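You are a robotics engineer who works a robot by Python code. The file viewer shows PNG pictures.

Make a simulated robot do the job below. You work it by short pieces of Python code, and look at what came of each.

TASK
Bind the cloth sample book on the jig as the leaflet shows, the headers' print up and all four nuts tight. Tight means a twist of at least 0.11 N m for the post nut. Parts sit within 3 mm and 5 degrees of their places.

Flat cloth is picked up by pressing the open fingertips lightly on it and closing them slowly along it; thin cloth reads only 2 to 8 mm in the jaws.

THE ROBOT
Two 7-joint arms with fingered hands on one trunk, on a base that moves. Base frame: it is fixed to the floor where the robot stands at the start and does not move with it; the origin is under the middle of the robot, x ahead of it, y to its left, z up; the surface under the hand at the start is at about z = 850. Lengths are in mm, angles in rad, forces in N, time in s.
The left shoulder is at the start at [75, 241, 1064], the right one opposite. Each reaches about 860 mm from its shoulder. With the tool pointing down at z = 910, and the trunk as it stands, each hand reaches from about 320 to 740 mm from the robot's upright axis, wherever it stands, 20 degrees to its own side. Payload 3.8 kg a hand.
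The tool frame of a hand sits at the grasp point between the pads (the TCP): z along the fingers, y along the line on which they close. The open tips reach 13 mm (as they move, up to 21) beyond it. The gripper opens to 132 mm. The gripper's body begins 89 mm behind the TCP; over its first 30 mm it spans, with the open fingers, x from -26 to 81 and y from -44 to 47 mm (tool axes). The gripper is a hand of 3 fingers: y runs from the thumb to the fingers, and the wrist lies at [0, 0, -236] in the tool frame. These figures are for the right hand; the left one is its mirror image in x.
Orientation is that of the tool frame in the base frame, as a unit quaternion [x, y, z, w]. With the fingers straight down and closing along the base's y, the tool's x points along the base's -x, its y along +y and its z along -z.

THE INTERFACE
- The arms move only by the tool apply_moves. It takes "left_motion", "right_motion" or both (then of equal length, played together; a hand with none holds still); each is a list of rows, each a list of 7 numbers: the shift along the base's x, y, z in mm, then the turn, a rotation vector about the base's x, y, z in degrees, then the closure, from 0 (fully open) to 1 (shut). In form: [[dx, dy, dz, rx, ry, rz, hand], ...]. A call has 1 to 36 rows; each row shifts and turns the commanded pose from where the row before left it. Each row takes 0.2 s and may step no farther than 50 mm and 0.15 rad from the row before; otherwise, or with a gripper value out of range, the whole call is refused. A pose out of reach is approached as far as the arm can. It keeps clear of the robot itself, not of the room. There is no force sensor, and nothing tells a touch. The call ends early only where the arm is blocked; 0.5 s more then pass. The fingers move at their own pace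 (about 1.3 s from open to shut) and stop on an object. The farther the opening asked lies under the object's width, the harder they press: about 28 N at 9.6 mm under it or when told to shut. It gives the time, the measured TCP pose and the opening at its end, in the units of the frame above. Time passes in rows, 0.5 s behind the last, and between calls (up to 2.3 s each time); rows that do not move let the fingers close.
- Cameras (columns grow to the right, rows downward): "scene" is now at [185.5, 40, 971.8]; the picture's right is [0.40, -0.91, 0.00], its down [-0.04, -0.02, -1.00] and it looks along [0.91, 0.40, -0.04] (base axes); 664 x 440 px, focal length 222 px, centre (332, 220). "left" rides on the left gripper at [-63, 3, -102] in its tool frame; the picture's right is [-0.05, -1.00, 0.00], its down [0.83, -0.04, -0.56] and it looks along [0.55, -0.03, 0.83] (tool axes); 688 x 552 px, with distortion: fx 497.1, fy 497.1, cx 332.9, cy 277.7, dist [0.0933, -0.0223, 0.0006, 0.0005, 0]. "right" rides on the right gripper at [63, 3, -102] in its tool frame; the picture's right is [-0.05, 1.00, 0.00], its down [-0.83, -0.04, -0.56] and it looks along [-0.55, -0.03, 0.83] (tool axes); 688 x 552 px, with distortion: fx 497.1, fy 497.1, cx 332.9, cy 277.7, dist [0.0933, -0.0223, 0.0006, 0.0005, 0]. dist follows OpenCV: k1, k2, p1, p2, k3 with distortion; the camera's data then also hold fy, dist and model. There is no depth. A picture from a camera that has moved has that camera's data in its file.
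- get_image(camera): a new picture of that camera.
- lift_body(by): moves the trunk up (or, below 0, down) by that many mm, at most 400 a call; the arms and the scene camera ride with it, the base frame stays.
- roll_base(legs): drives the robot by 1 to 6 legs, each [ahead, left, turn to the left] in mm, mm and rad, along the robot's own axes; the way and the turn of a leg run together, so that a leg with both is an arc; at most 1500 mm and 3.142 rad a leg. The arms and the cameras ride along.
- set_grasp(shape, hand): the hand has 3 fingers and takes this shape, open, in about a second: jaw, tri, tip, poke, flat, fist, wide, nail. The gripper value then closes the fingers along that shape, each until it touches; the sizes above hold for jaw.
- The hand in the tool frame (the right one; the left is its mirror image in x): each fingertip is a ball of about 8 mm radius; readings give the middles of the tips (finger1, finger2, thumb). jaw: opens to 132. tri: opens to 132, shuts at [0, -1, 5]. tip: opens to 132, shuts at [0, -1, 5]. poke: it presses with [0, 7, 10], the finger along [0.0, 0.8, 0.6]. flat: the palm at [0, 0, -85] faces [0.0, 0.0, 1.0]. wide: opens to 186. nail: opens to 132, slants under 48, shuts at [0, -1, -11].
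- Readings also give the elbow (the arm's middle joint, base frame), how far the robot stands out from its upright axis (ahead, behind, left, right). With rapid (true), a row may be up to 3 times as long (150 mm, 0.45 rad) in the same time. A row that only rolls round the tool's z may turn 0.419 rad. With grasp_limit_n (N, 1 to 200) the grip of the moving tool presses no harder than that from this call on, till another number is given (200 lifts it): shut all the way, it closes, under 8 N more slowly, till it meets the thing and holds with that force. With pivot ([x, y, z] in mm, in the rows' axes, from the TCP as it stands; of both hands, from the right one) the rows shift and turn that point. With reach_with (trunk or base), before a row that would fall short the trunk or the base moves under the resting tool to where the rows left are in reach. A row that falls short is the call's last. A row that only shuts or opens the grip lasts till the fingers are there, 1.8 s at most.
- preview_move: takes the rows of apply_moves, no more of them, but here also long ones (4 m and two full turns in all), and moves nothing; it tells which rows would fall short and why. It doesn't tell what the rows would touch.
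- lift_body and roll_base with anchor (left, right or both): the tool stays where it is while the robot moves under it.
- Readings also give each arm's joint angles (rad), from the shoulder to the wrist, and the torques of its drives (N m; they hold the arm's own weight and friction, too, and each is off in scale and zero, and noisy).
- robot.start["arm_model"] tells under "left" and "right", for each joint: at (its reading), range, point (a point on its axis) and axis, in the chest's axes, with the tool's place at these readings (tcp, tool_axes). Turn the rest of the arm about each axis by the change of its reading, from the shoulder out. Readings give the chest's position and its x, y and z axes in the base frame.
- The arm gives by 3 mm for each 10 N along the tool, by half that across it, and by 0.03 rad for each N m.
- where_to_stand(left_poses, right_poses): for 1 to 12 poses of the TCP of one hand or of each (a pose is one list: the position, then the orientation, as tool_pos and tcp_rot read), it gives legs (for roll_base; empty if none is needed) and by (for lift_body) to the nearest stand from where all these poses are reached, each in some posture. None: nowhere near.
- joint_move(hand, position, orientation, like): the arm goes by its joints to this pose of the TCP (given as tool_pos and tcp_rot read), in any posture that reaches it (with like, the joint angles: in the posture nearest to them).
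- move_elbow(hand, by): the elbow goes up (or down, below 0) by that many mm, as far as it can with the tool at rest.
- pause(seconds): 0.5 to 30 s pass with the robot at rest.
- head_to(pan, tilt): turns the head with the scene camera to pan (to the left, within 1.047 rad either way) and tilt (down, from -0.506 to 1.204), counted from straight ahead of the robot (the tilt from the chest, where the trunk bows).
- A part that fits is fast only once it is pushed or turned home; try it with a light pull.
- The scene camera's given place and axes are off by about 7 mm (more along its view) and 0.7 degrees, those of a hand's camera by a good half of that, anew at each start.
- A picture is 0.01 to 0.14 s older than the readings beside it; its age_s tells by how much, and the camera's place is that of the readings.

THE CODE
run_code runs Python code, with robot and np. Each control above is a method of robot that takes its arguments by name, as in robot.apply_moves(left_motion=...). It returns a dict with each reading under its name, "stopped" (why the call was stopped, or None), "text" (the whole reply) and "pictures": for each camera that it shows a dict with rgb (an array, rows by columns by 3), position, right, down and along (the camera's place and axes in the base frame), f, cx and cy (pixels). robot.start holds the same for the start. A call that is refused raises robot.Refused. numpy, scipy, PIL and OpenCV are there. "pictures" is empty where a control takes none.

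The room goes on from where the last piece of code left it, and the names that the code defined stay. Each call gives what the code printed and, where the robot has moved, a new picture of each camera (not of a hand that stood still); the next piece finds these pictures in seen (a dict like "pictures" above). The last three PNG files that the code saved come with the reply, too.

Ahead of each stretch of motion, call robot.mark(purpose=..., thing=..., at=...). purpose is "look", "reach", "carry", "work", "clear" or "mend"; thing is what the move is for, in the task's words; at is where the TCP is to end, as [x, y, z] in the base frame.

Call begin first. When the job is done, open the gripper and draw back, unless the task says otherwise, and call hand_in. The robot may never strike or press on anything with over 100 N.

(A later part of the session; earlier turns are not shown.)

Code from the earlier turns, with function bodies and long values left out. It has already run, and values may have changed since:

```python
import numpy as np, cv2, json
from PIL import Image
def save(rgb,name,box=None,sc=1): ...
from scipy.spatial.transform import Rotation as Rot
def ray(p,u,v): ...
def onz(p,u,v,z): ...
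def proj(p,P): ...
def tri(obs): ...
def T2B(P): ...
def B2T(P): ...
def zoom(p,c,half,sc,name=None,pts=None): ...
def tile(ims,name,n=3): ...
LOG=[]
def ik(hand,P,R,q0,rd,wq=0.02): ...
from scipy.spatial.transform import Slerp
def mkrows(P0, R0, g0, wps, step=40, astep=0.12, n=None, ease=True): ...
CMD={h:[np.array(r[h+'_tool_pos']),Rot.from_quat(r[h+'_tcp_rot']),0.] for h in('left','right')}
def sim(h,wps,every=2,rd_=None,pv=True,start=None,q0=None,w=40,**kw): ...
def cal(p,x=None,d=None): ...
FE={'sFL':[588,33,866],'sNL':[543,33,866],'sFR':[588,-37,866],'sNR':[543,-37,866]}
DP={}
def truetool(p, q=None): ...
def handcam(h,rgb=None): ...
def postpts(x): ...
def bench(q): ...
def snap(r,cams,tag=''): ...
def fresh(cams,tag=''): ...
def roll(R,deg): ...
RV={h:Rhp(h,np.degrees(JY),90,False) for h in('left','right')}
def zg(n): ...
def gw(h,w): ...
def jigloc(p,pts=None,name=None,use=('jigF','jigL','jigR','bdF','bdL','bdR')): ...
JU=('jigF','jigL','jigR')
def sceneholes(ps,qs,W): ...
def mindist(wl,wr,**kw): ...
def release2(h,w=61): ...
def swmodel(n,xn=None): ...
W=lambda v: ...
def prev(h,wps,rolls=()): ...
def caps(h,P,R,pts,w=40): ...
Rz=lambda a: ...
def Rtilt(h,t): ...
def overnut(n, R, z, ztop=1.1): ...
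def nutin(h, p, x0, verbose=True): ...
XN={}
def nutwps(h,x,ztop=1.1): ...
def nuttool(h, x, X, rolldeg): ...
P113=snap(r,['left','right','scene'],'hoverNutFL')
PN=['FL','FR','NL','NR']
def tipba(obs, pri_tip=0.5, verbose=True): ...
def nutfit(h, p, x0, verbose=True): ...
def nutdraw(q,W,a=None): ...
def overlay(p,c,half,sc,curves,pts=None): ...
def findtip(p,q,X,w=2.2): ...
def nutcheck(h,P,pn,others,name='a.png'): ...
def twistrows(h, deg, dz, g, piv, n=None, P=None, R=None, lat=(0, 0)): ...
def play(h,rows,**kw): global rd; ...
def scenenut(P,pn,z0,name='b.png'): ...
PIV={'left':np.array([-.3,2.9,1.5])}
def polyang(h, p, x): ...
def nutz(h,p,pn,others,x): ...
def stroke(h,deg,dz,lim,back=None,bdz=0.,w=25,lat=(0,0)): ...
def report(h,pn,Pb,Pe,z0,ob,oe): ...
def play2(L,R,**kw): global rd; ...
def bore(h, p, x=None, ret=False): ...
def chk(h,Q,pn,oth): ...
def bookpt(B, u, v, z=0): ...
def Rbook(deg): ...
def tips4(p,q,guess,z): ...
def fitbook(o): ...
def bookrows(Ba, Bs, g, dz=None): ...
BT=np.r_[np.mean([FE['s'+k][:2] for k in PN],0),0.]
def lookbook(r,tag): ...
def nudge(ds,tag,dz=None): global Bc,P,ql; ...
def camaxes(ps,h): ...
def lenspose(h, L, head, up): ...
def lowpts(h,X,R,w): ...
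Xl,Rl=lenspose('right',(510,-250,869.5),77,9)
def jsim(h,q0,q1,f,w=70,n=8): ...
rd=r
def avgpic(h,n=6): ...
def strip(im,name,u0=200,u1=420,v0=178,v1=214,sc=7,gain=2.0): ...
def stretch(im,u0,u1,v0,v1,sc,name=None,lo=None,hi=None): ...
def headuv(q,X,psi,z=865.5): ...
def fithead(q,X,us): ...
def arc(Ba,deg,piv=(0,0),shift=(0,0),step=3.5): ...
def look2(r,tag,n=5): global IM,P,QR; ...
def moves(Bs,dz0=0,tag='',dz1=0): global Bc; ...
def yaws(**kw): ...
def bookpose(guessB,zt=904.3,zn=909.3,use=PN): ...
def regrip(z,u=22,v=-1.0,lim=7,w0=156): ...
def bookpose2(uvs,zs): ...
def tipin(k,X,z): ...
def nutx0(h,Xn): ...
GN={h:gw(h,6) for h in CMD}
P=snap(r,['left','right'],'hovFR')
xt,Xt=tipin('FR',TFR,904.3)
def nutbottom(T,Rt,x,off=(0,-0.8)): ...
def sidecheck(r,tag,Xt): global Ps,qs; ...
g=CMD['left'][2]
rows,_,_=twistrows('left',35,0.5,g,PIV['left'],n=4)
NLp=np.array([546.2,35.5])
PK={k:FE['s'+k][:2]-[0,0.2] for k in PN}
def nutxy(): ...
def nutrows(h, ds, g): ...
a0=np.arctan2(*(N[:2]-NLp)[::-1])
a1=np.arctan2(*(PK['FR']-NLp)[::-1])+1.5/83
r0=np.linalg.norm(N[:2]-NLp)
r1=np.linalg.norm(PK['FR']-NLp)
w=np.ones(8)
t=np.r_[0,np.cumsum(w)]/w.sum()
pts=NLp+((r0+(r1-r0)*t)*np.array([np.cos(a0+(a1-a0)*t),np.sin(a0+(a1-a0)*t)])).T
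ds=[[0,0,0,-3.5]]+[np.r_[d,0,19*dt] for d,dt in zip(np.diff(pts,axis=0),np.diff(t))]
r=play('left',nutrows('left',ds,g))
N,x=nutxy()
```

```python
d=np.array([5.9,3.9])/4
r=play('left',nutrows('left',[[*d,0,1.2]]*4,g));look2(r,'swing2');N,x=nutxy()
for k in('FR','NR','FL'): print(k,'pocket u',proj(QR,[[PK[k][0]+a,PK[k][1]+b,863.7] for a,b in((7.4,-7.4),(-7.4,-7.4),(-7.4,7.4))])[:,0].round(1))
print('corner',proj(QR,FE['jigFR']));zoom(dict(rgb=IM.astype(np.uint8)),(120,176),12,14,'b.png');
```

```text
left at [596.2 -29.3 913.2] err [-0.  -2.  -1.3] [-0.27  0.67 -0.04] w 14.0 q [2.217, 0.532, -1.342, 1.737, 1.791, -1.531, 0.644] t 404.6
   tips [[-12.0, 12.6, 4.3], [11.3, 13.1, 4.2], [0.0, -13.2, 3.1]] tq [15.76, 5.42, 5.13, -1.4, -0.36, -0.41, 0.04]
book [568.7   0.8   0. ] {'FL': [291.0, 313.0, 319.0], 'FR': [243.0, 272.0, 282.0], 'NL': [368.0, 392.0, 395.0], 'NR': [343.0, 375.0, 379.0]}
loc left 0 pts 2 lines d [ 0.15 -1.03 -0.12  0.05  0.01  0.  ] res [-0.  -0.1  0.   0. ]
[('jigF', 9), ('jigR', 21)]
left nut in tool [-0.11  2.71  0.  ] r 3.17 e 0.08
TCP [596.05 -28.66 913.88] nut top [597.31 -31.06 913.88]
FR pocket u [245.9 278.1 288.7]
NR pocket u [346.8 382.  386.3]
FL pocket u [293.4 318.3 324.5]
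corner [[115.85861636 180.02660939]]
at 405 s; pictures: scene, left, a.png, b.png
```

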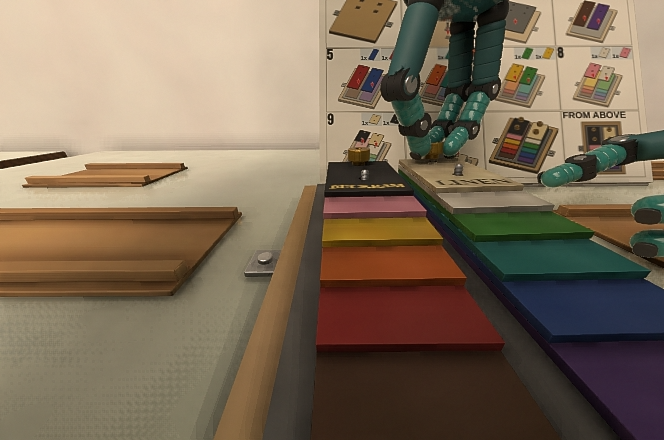

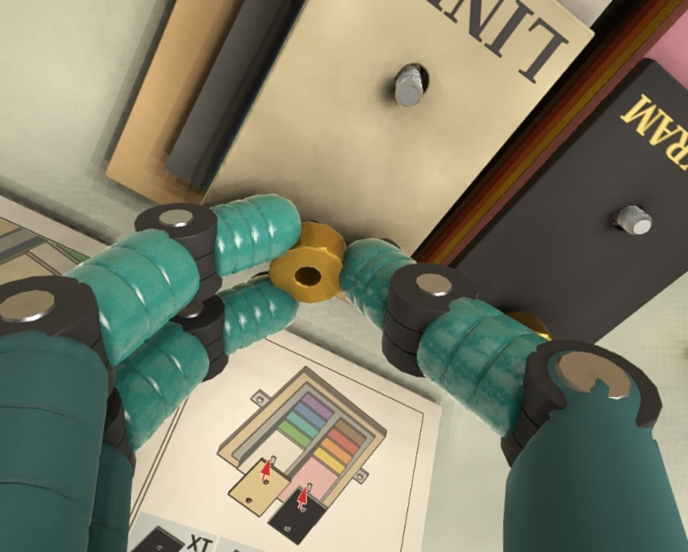

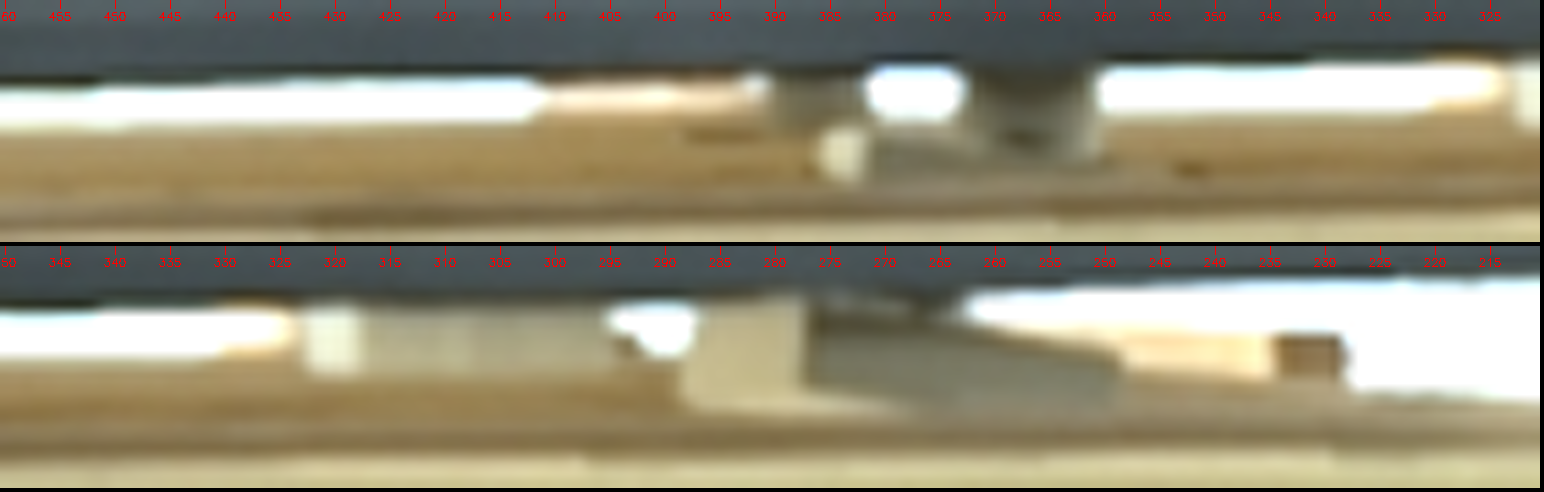

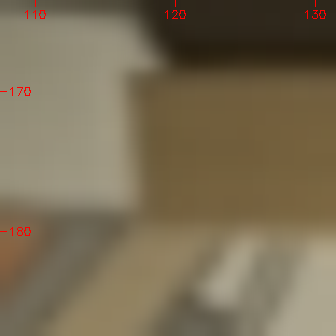

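```python
ds=[[-0.3,-0.2,-1.2,0],[-0.9,-0.5,-1.0,0],[-1.7,-0.9,-0.7,0],[-1.9,-1.0,-0.5,0],[-1.8,-0.9,-0.3,0]]
r=play('left',nutrows('left',ds,g));look2(r,'swing3');N,x=nutxy()
```

```text
left at [588.9 -32.8 909.3] err [-0.7 -1.9 -1.5] [-0.14  0.45 -0.19] w 14.0 q [2.224, 0.522, -1.36, 1.751, 1.791, -1.51, 0.667] t 406.1
   tips [[-12.0, 12.6, 4.3], [11.3, 13.1, 4.2], [0.0, -13.2, 3.1]] tq [14.81, 4.16, 4.81, -0.83, 0.23, -0.1, -0.04]
book [568.7   0.8   0. ] {'FL': [291.0, 313.0, 319.0], 'FR': [243.0, 272.0, 282.0], 'NL': [368.0, 392.0, 395.0], 'NR': [343.0, 375.0, 379.0]}
loc left 0 pts 2 lines d [ 0.31 -0.08  0.13  0.03  0.02 -0.07] res [ 0.4 -0.4 -0.  -0. ]
[('jigF', 13), ('jigR', 17)]
left nut in tool [-0.22  2.6   0.  ] r 3.22 e 0.03
TCP [589.58 -31.78 909.9 ] nut top [590.68 -34.14 909.9 ]
at 406 s; pictures: scene, left, a.png
```

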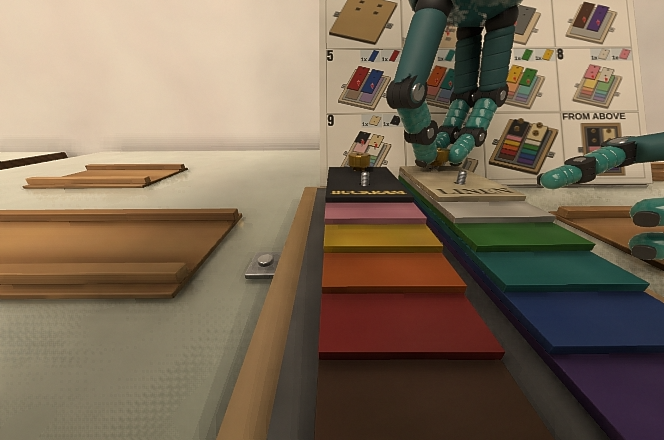

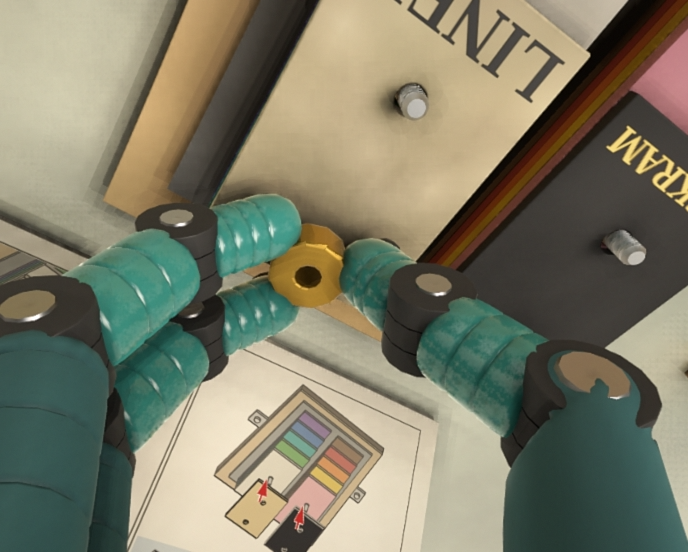

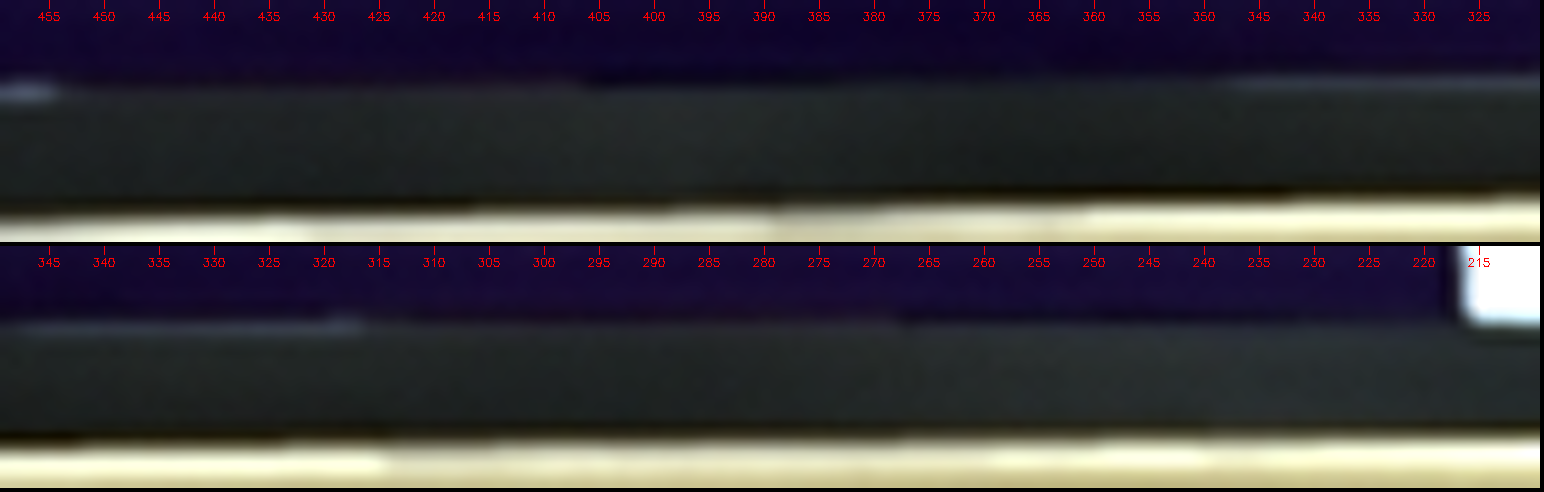

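```python
Ps=fresh(['scene'],'seated')['scene'];qs=bench(cal(Ps,None,DP[P113['scene']['id']]))
X=np.r_[FE['ptFL'][:2],905.2]
a=overlay(Ps,(385,185),(90,45),8,nutdraw(qs,postpts(np.r_[X,0,0,0])),pts=[proj(qs,FE['pt'+k])[0] for k in PN]);Image.fromarray(a).save('a.png')
save(np.clip(IM*1.5,0,255)[::-1,::-1],'b.png',(130,240,620,400),3)
save(Ps['rgb'],'c.png',(200,140,664,440),3)
```

```text
at 406 s; pictures: a.png, b.png, c.png
```

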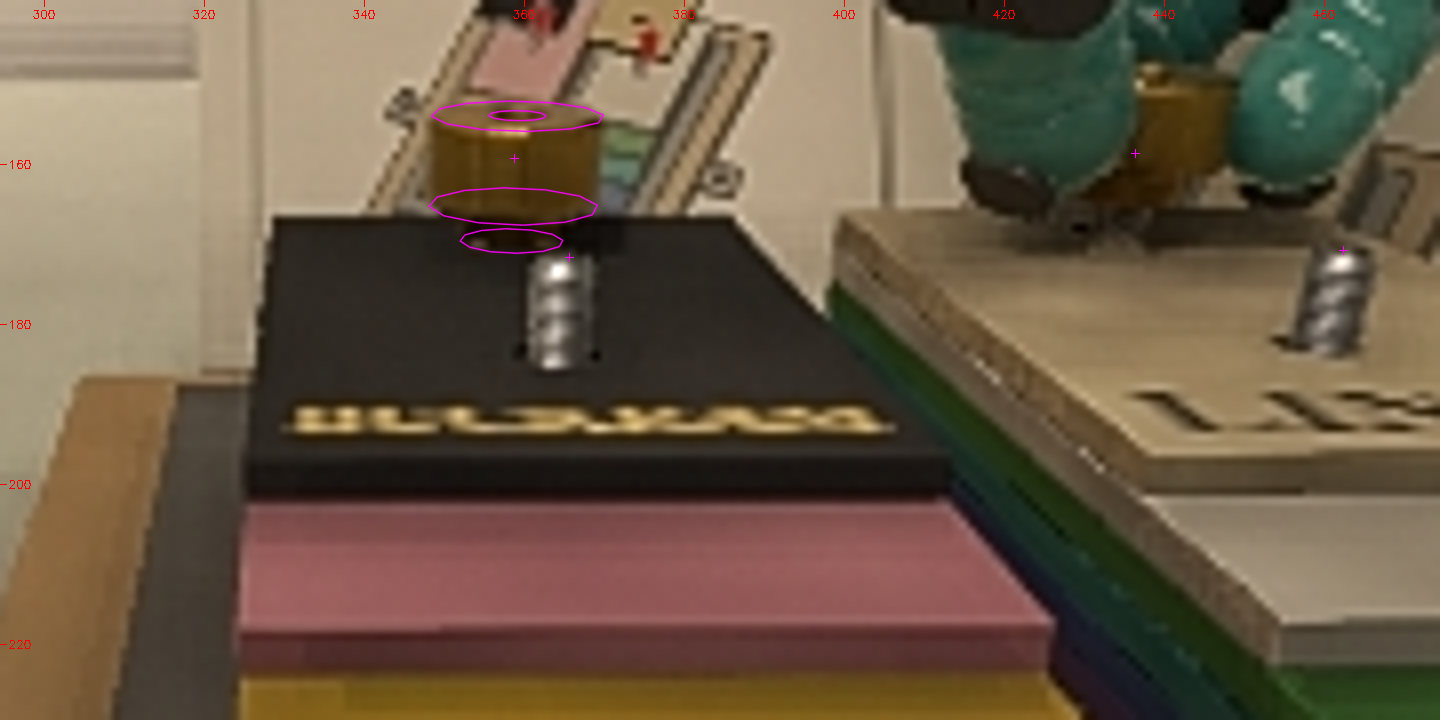

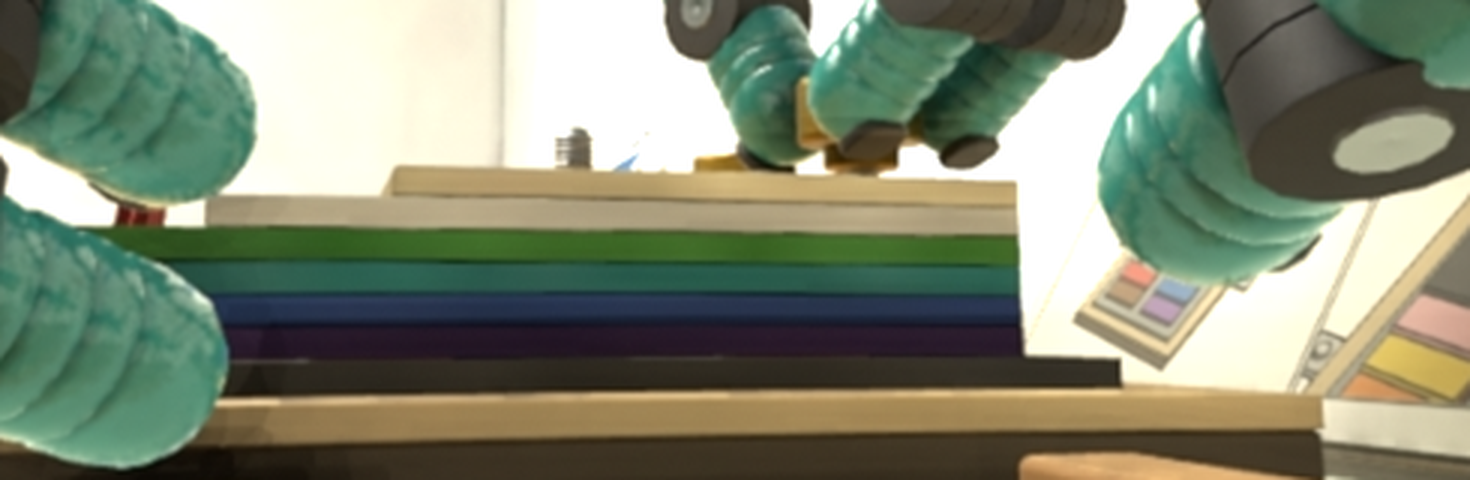

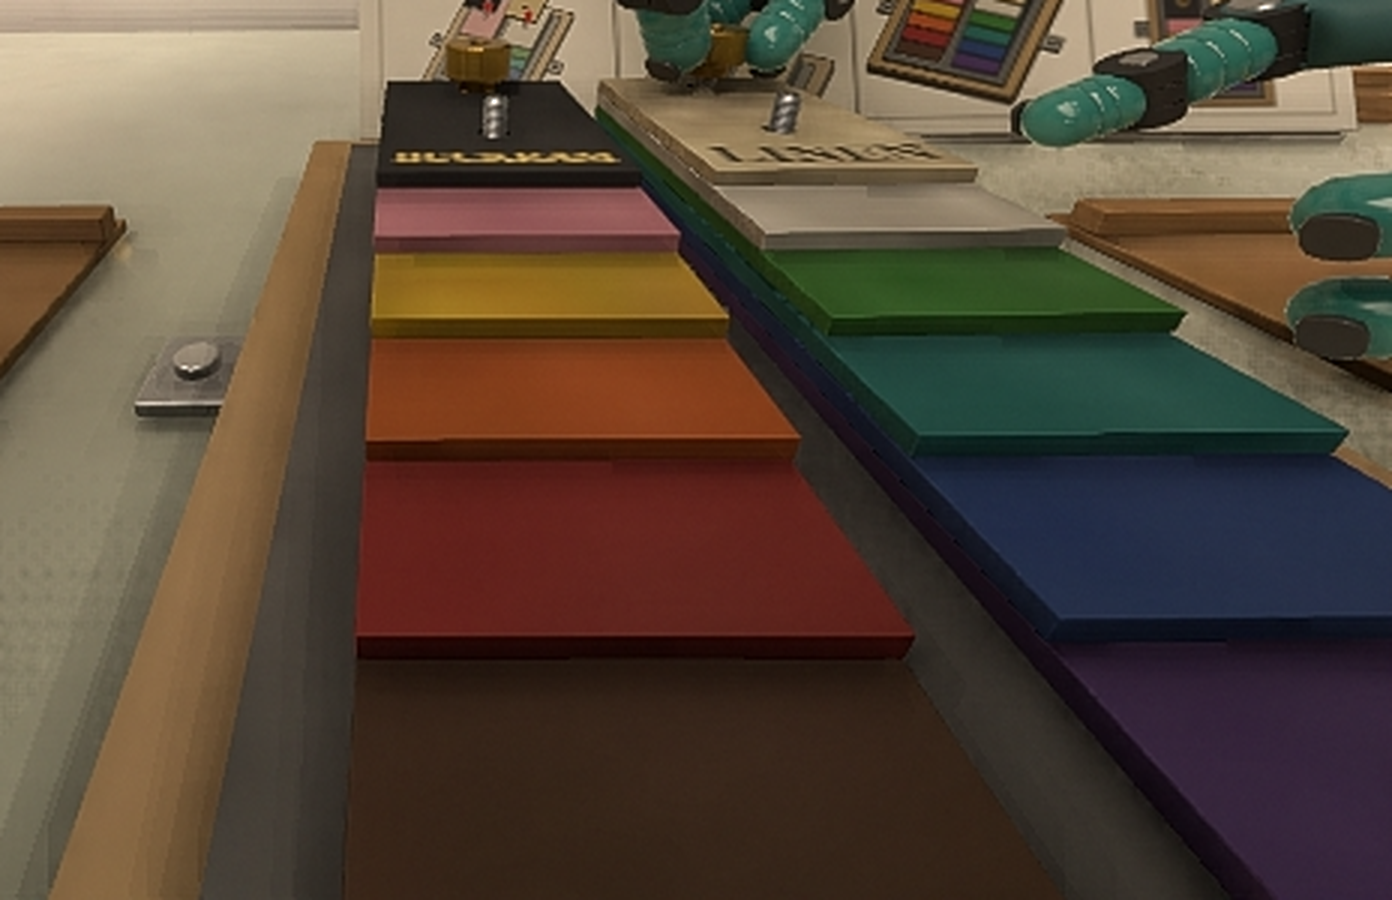

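```python
robot.mark(purpose='work',thing='post nut (far right), screwing it down',at=[float(v) for v in CMD['left'][0]-[0,0,4.5]])
FE['ptFR']=np.array([591.0,-34.5,900.4]);PIV['left']=np.array([-0.2,2.65,1.5]);print(B2T(CMD['left'][0]+CMD['left'][1].apply(PIV['left'])))
rowsL,_,_=twistrows('left',195,-1.0,g,PIV['left'],lat=(0.2,-0.5))
rowsR,_,_=mkrows(*CMD['right'],[(Xl+[0,-4,25],None,None,12),(Xl+[-10,-45,75],None,gw('right',46),20)])
r=play2(rowsL,rowsR)
Pe=snap(r,['left'],'stroke');im=chk('left',Pe,'FR',[]);N,x=nutxy() if False else (None,None);P=Pe;N,x=nutxy()
q0=np.array(rd['right_joint angles']);Rv=roll(RV['right'],-7);Xv=np.array([513,-338,935.])
q1,e,ea,pts=ik('right',T2B(Xv),Rv,np.array([1.75,2.1,-1.45,2.38,1.75,-1.3,-0.9]),rd);print(q0,q1.round(2),e);jsim('right',q0,q1,rd,46)
```

```text
[590.8283296  -33.21262615 909.3       ]
left at [593. -38. 909.] err [ 1.5 -1.7 -0.8] [ 0.1  -0.24  0.22] w 13.6 q [2.1, 0.464, -1.204, 1.731, 1.67, -1.665, -2.707] t 408.5
   tips [[-12.2, 12.8, 4.6], [11.3, 13.1, 4.2], [0.0, -13.2, 3.1]] tq [-0.12, -0.28, -0.05]
right at [ 527.5 -178.   957.7] err [ 1.  -0.  -0.1] [-0.01  0.08 -0.02] w 46.5 q [1.543, 2.286, -1.511, 2.393, 0.002, 0.785, -0.379] t 408.5
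   tips [[12.0, 31.2, 4.9], [-11.9, 31.5, 5.2], [-0.6, -32.3, 4.4]] tq [0.56, 0.33, -0.26]
poly (np.float64(23.2), 145) xy [-0.47  3.08] tip edge -2.28 q7 -2.707
loc left 0 pts 1 lines d [ 0.19  0.09 -0.02 -0.11  0.11 -0.43] res [ 1.3 -1.2]
[('jigR', 39)]
left nut in tool [-0.47  3.08 -0.  ] r 3.51 e 0.05
TCP [591.37 -37.39 909.88] nut top [591.   -34.29 909.88]
[ 1.543  2.286 -1.511  2.393  0.002  0.785 -0.379] [ 1.89  2.2  -1.29  2.37  1.93 -1.5  -1.08] 0.007417456639984033
0.0 [ 528. -178.  959.] z [ 0.21  0.88 -0.42] [(68, 'cam-table'), (99, 'fing-table')] maxV -122
0.12 [ 606. -195.  987.] z [ 0.5   0.79 -0.35] [(82, 'tip-leaf'), (86, 'cam-table')] maxV -122
0.25 [ 665. -231. 1005.] z [ 0.72  0.61 -0.33] [(47, 'tip-leaf'), (69, 'fing-leaf')] maxV -121
0.38 [ 698. -277. 1007.] z [ 0.84  0.39 -0.38] [(24, 'tip-leaf'), (41, 'tip-leaf')] maxV -121
0.5 [ 705. -318.  993.] z [ 0.85  0.19 -0.5 ] [(16, 'tip-leaf'), (25, 'tip-leaf')] maxV -121
0.62 [ 685. -347.  969.] z [ 0.75  0.04 -0.66] [(24, 'tip-leaf'), (28, 'tip-leaf')] maxV -120
0.75 [ 643. -357.  945.] z [ 0.56 -0.03 -0.83] [(42, 'tip-leaf'), (51, 'tip-leaf')] maxV -120
0.88 [ 583. -352.  931.] z [ 0.3  -0.03 -0.95] [(82, 'tip-leaf'), (94, 'tip-leaf')] maxV -120
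1.0 [ 513. -338.  935.] z [ 0. -0. -1.] [(112, 'fing-table'), (112, 'fing-table')] maxV -120
at 408 s; pictures: scene, right, left
```

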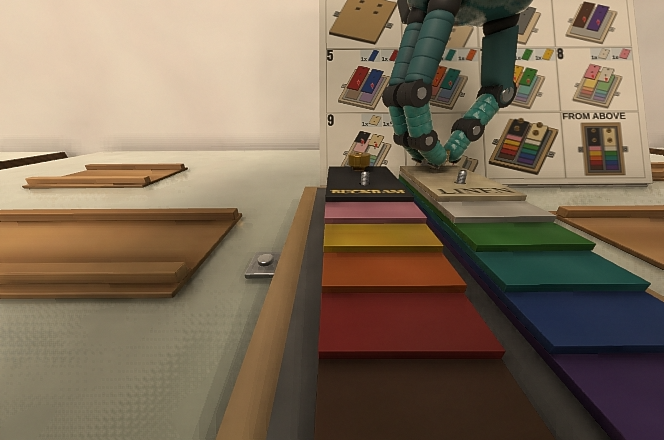

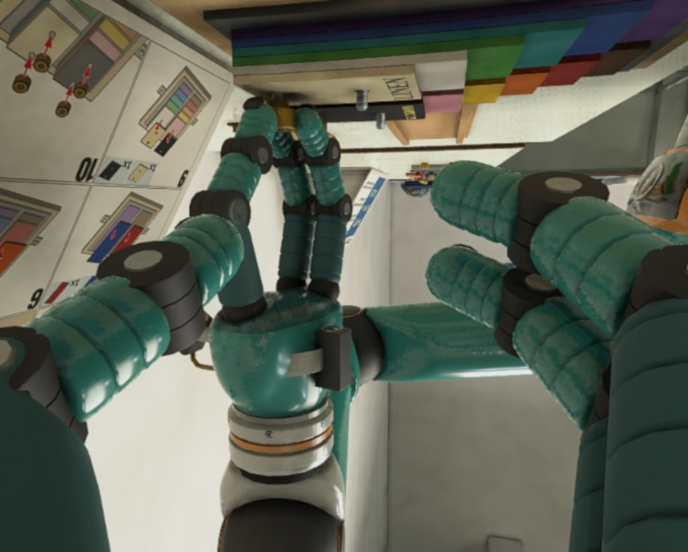

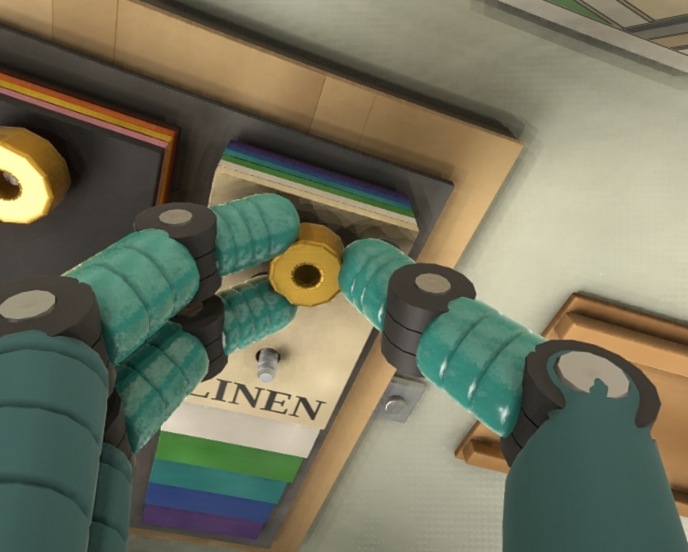

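```python
Xv=np.array([513,-341,897.]);Rmid=Slerp([0,1],Rot.concatenate([CMD['right'][1],Rv]))
wr=[((525,-250,975),Rmid(.45),None),((515,-335,935),Rv,None),(Xv,None,None,15)]
rowsR,_,_,qv=sim('right',wr,2,w=46,astep=.13)
```

```text
0 [ 526. -178.  958.] [ 1.54  2.29 -1.52  2.4   0.    0.78 -0.39] 0.0 0.0 elb [ 232. -473. 1206.] wr [ 477. -387. 1057.] [(67, 'cam-table'), (98, 'fing-table')]
2 [ 526. -196.  966.] [ 1.46  2.4  -1.38  2.43 -0.05  0.76 -0.16] 0.0 0.0 elb [ 208. -455. 1229.] wr [ 463. -388. 1089.] [(93, 'cam-table'), (115, 'fing-table')]
4 [ 526. -220.  973.] [ 1.32  2.53 -1.19  2.44 -0.09  0.74  0.11] 0.0 0.0 elb [ 190. -426. 1264.] wr [ 452. -384. 1126.] [(124, 'cam-table'), (130, 'fing-table')]
6 [ 525. -244.  975.] [ 1.42  2.57 -1.13  2.45 -0.38  0.77  0.61] 0.0 0.0 elb [ 172. -423. 1258.] wr [ 449. -375. 1156.] [(135, 'fing-table'), (141, 'tip-leaf')]
8 [ 524. -270.  973.] [ 1.41  2.57 -1.03  2.43 -0.59  0.85  1.01] 0.0 0.0 elb [ 174. -420. 1262.] wr [ 455. -366. 1177.] [(136, 'fing-table'), (144, 'tip-leaf')]
10 [ 521. -298.  964.] [ 1.27  2.57 -0.9   2.4  -0.71  0.92  1.28] 0.0 0.0 elb [ 190. -412. 1280.] wr [ 469. -359. 1186.] [(131, 'fing-table'), (142, 'fing-table')]
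12 [ 517. -322.  950.] [ 1.07  2.56 -0.75  2.36 -0.79  0.96  1.52] 0.0 0.0 elb [ 220. -401. 1301.] wr [ 490. -350. 1183.] [(122, 'fing-table'), (129, 'fing-table')]
14 [ 515. -336.  933.] [ 0.83  2.55 -0.58  2.32 -0.85  1.    1.75] 0.0 0.0 elb [ 259. -391. 1315.] wr [ 515. -336. 1170.] [(110, 'fing-table'), (110, 'fing-table')]
16 [ 513. -341.  905.] [ 0.78  2.52 -0.61  2.35 -0.92  0.91  1.78] 0.0 0.0 elb [ 273. -398. 1310.] wr [ 513. -341. 1142.] [(82, 'fing-table'), (82, 'fing-table')]
17 [ 513. -341.  897.] [ 0.75  2.51 -0.61  2.35 -0.95  0.89  1.8 ] 0.0 0.0 elb [ 277. -400. 1308.] wr [ 513. -341. 1133.] [(74, 'fing-table'), (74, 'fing-table')]
every row is in reach
right fingertips at the last pose, as now bent (base frame): [[582.0, -89.0, 893.0], [603.0, -77.0, 893.0], [624.0, -137.0, 894.0]]
at 408 s; pictures: scene
```

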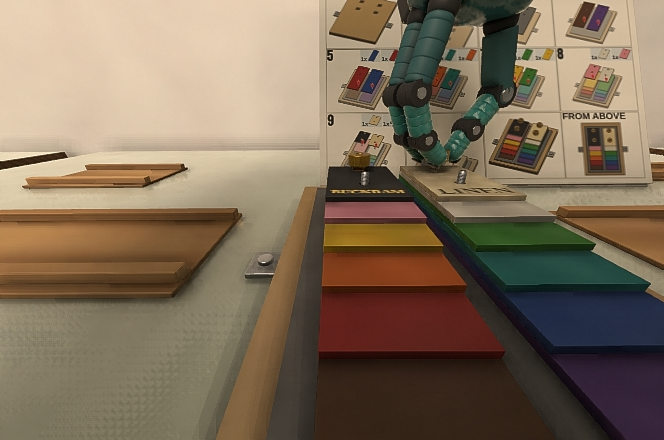

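```python
def strokerows(h,deg,dz,back,bdz=0.,w=24,lat=(0,0)):
    go_,gc=gw(h,w),GN[h];rb,Pb,Rb=twistrows(h,-back,bdz,go_,PIV[h],lat=lat);rs,_,_=twistrows(h,deg,dz,gc,PIV[h],P=Pb,R=Rb)
    return [[0,0,0,0,0,0,go_]]+rb+[[0,0,0,0,0,0,gc]]+rs
def nutstate(h,r,pn,tag='stroke'):
    global P
    P=snap(r,[h],tag);p=P[h];x=nutfit(h,p,XN[h],False);o,im=bore(h,p,x);q=jigloc(p,None,None,JU);T,Rt=truetool(p,q);qb=bench(q);d=ray(qb,*proj(handcam(h),x[:3])[0]);oo=qb['position'];Tt=FE['pt'+pn]
    X=oo+d*((Tt[:2]-oo[:2])@d[:2])/(d[:2]@d[:2]);print(pn,'poly',polyang(h,p,x)[:2],'xy',x[:2].round(2),'edge',o[0],'TCP',B2T(T).round(2),'cmd z',round(CMD[h][0][2],1),'top',X.round(2))
    tile([zoom(p,proj(handcam(h),x[:3])[0],75,4),im],'a.png',2);return x
PIV['left']=np.array([-0.3,2.9,1.5]);print(B2T(CMD['left'][0]+CMD['left'][1].apply(PIV['left'])))
rowsL=strokerows('left',315,-0.9,315,-1.2);print(len(rowsL))
r=play2(rowsL,rowsR,grasp_limit_n=12);x=nutstate('left',r,'FR');Pr=snap(r,['right'],'overLost');save(Pr['right']['rgb'],'b.png',sc=1.5)
```

```text
[591.05998409 -33.44523506 908.3       ]
32
left at [592.1 -37.6 905.4] err [ 0.6 -1.3 -2.3] [-0.13 -0.22  0.  ] w 12.8 q [2.101, 0.466, -1.206, 1.735, 1.669, -1.662, -2.71] t 415.2
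   tips [[-12.2, 12.8, 4.6], [11.7, 12.6, 4.4], [0.0, -13.2, 3.1]] tq [-0.42, 0.14, -0.08]
right at [ 513.9 -342.1  898.4] err [ 0.9 -1.1  1.4] [ 0.03  0.23 -0.11] w 46.5 q [1.15, 2.304, -0.815, 2.365, -1.138, 1.152, 1.962] t 415.2
   tips [[12.0, 31.2, 4.9], [-11.9, 31.5, 5.2], [-0.6, -32.3, 4.4]] tq [-0.03, -0.02, -0.31]
loc left 0 pts 1 lines d [-0.28 -0.16  0.08 -0.08  0.06 -0.24] res [ 0.9 -1. ]
[('jigR', 39)]
FR poly (np.float64(17.1), 173) xy [0.99 2.9 ] edge -2.37 TCP [590.91 -36.93 906.84] cmd z 907.7 top [590.87 -33.98 909.38]
at 415 s; pictures: scene, right, left, a.png, b.png
```

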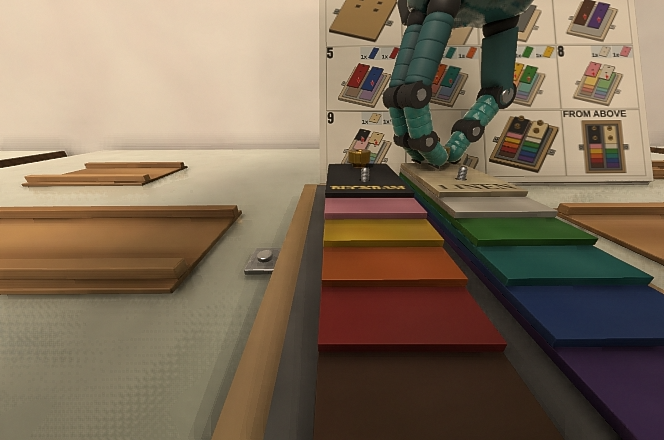

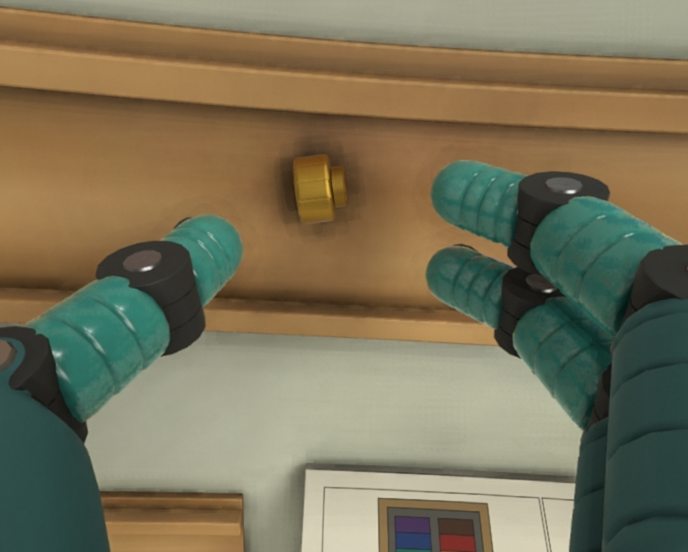

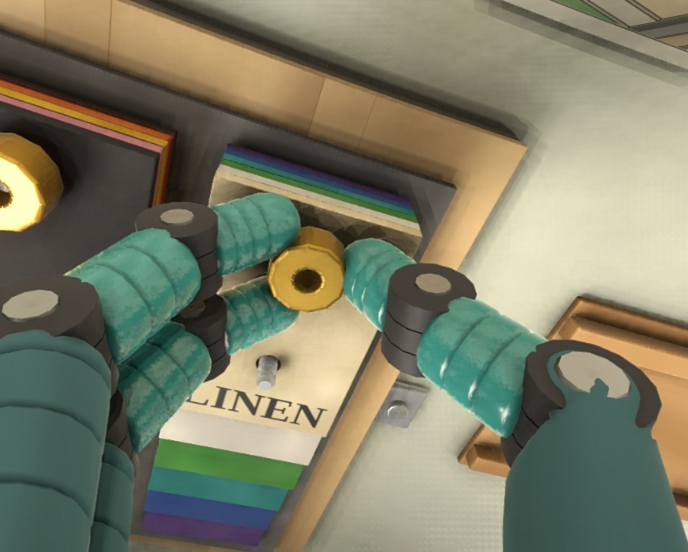

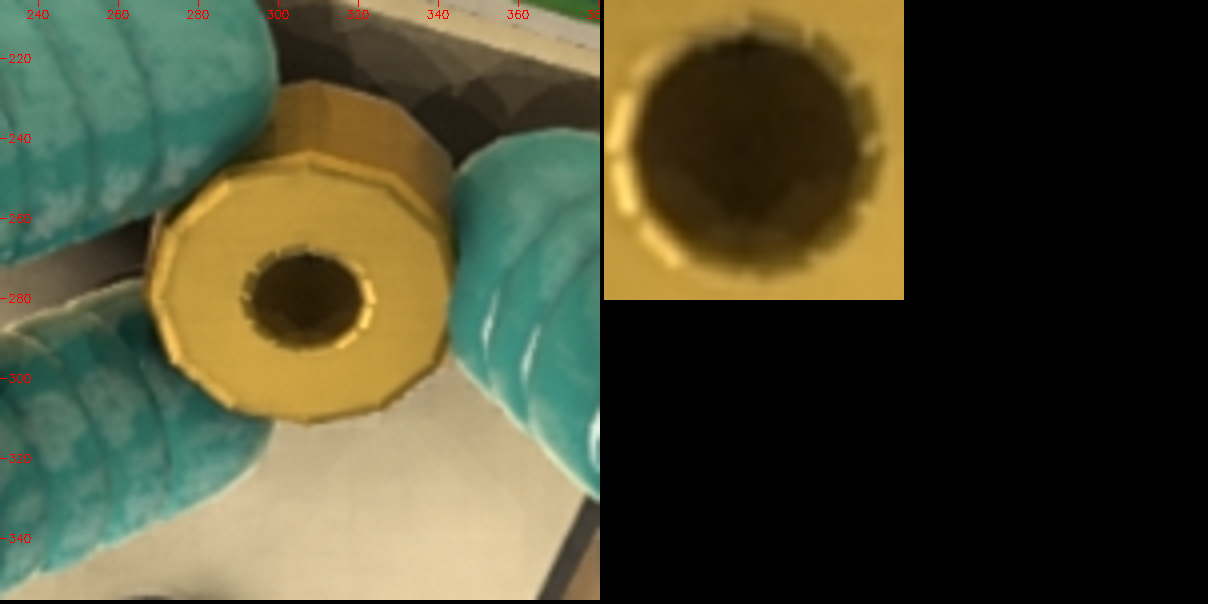

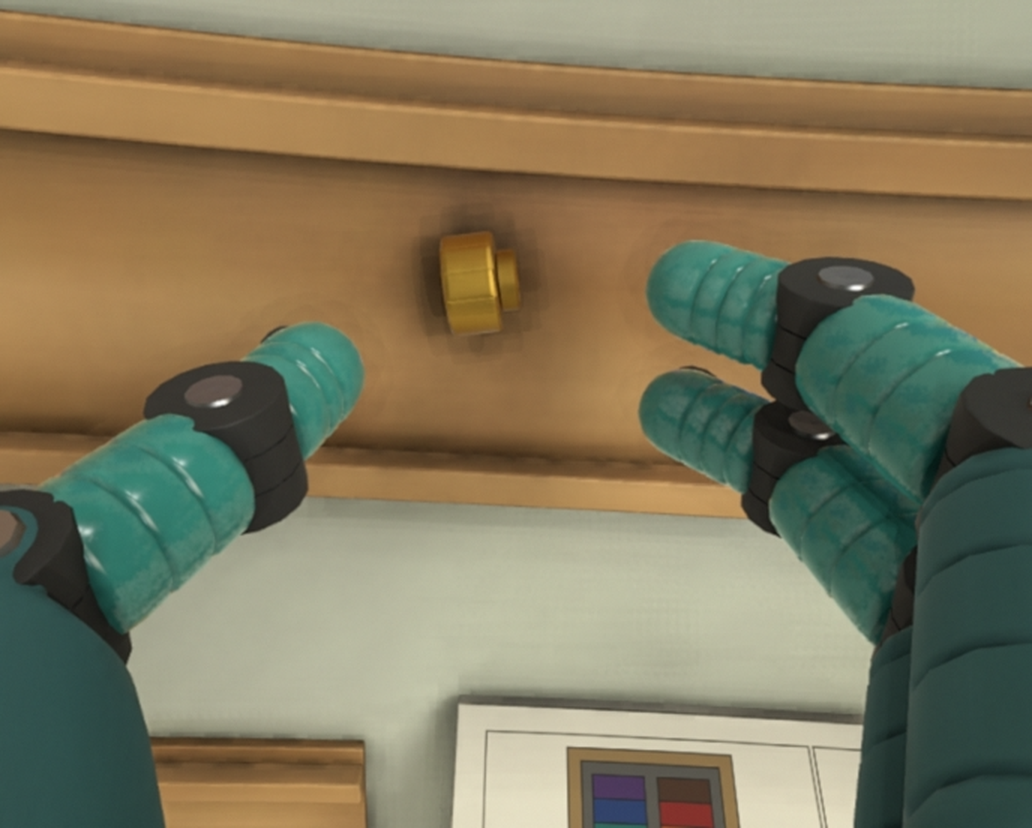

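```python
Ps=fresh(['scene'],'FR2')['scene'];qs=bench(cal(Ps,None,DP[P113['scene']['id']]))
def scn(Ps,pn,z):
    qs=bench(cal(Ps,None,DP[P113['scene']['id']]));X=np.r_[FE['pt'+pn][:2],z];return overlay(Ps,proj(qs,X-[0,0,8])[0],(26,20),13,nutdraw(qs,postpts(np.r_[X,0,0,0])))
tile([scn(Ps,'FR',908.1),scn(Ps,'FL',905.2)],'a.png',2)
pr=Pr['right'];qr=bench(cal(pr))
def nutside(q,C,head):
    ax=np.array([np.cos(np.radians(head)),np.sin(np.radians(head)),0]);e=np.cross(ax,[0,0,1]);an=np.radians(np.arange(15,376,30))
    return [proj(q,C+ax*s+np.outer(r*np.cos(an),e)+np.outer(r*np.sin(an),[0,0,1])) for r,s in((10,-4.6),(10,4.6),(6,9))]
C=onz(qr,314,188.5,861.7);print(C.round(2))
Image.fromarray(overlay(pr,(318,188),45,9,nutside(qr,C,99))).save('b.png')
print(tri([(qr,314,188.5),(bench(cal(LOG[323])),289,35)]))
```

```text
[ 513.33 -347.18  861.7 ]
(array([ 512.40958621, -346.9182911 ,  863.74190534]), [array([ 0.9, -0.1]), array([-0.8, -0.1])])
at 415 s; pictures: a.png, b.png
```

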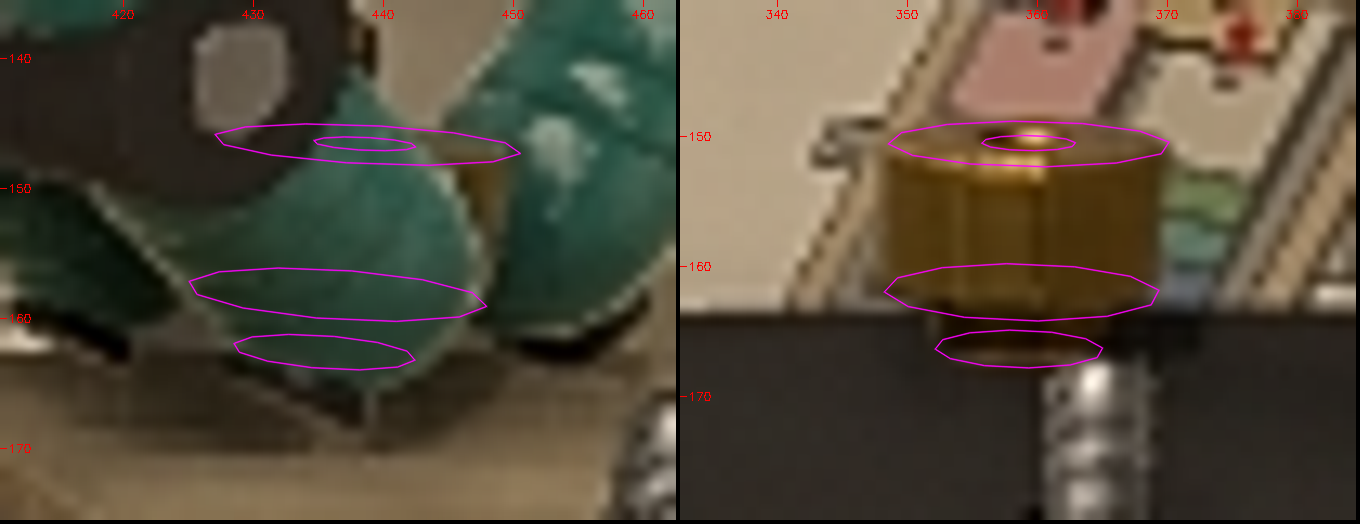

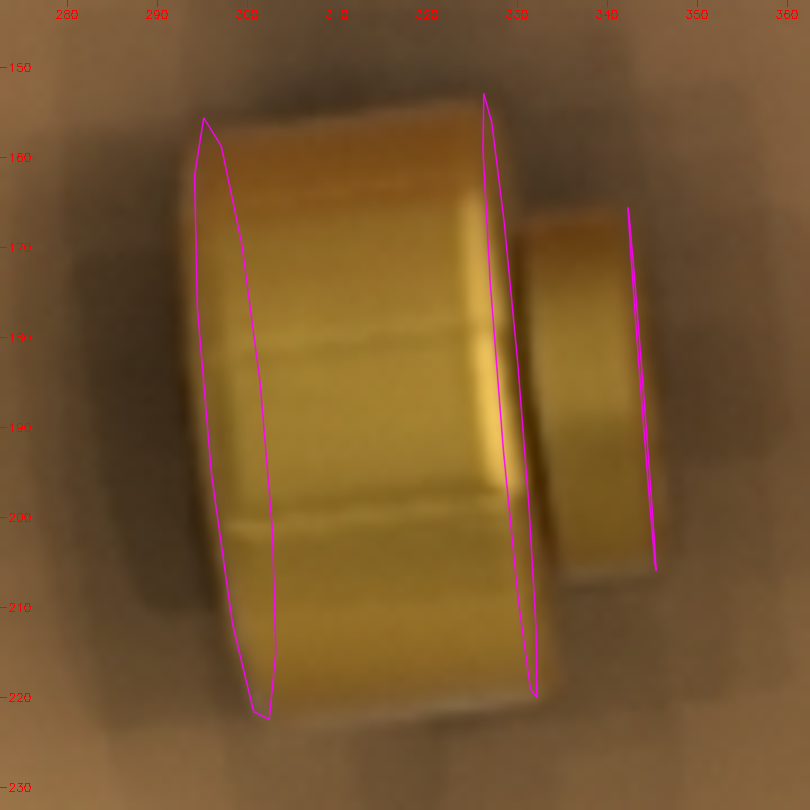

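```python
C=np.array([512.7,-347.0,863.0]);AX=np.array([np.cos(np.radians(99)),np.sin(np.radians(99)),0]);Rg=roll(RV['right'],20);TH_=np.array([-0.3,-32.4,4.3])
S=C-AX*16.5;S[2]=870.5;Xs=S-B2T(Rg.apply(TH_));print(Xs.round(1))
robot.mark(purpose='mend',thing='the dropped post nut: tip it upright (left hand screws the far right nut on)',at=[float(v) for v in T2B(Xs)])
rowsR,_,_=mkrows(*CMD['right'],[(Xs+[0,0,18],Rg,None,15),(Xs,None,None,8)])
rowsL=strokerows('left',315,-0.7,315,0.4)
r=play2(rowsL,rowsR,grasp_limit_n=12);x=nutstate('left',r,'FR');Pr=snap(r,['right'],'atLost');pr=Pr['right'];qr=bench(cal(pr))
Image.fromarray(overlay(pr,(300,250),90,5,nutside(qr,C,99))).save('b.png')
```

```text
[ 526.2 -332.8  874.8]
left at [591.7 -37.9 905.5] err [ 0.2 -1.6 -1.9] [ 0.33 -0.25 -0.14] w 9.9 q [2.087, 0.456, -1.204, 1.73, 1.658, -1.669, -2.712] t 423.0
   tips [[-12.0, 13.6, 4.8], [13.1, 11.7, 4.6], [0.5, -11.6, 4.4]] tq [-0.25, -0.32, -0.03]
right at [ 526.1 -333.1  875.5] err [-0.1 -0.3  0.7] [ 0.09  0.21 -0.26] w 46.5 q [1.023, 2.21, -0.738, 2.351, -1.225, 1.119, 2.522] t 423.0
   tips [[12.0, 31.2, 4.9], [-11.9, 31.5, 5.2], [-0.6, -32.3, 4.4]] tq [0.01, -0.02, -0.26]
loc left 0 pts 1 lines d [ 0.47  0.24 -0.09 -0.13  0.14 -0.46] res [ 1.4 -1.2]
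[('jigR', 39)]
FR poly (np.float64(1.8), 177) xy [0.18 3.67] edge -2.22 TCP [590.88 -37.62 906.93] cmd z 907.4 top [590.86 -33.88 908.69]
at 423 s; pictures: scene, right, a.png, b.png
```

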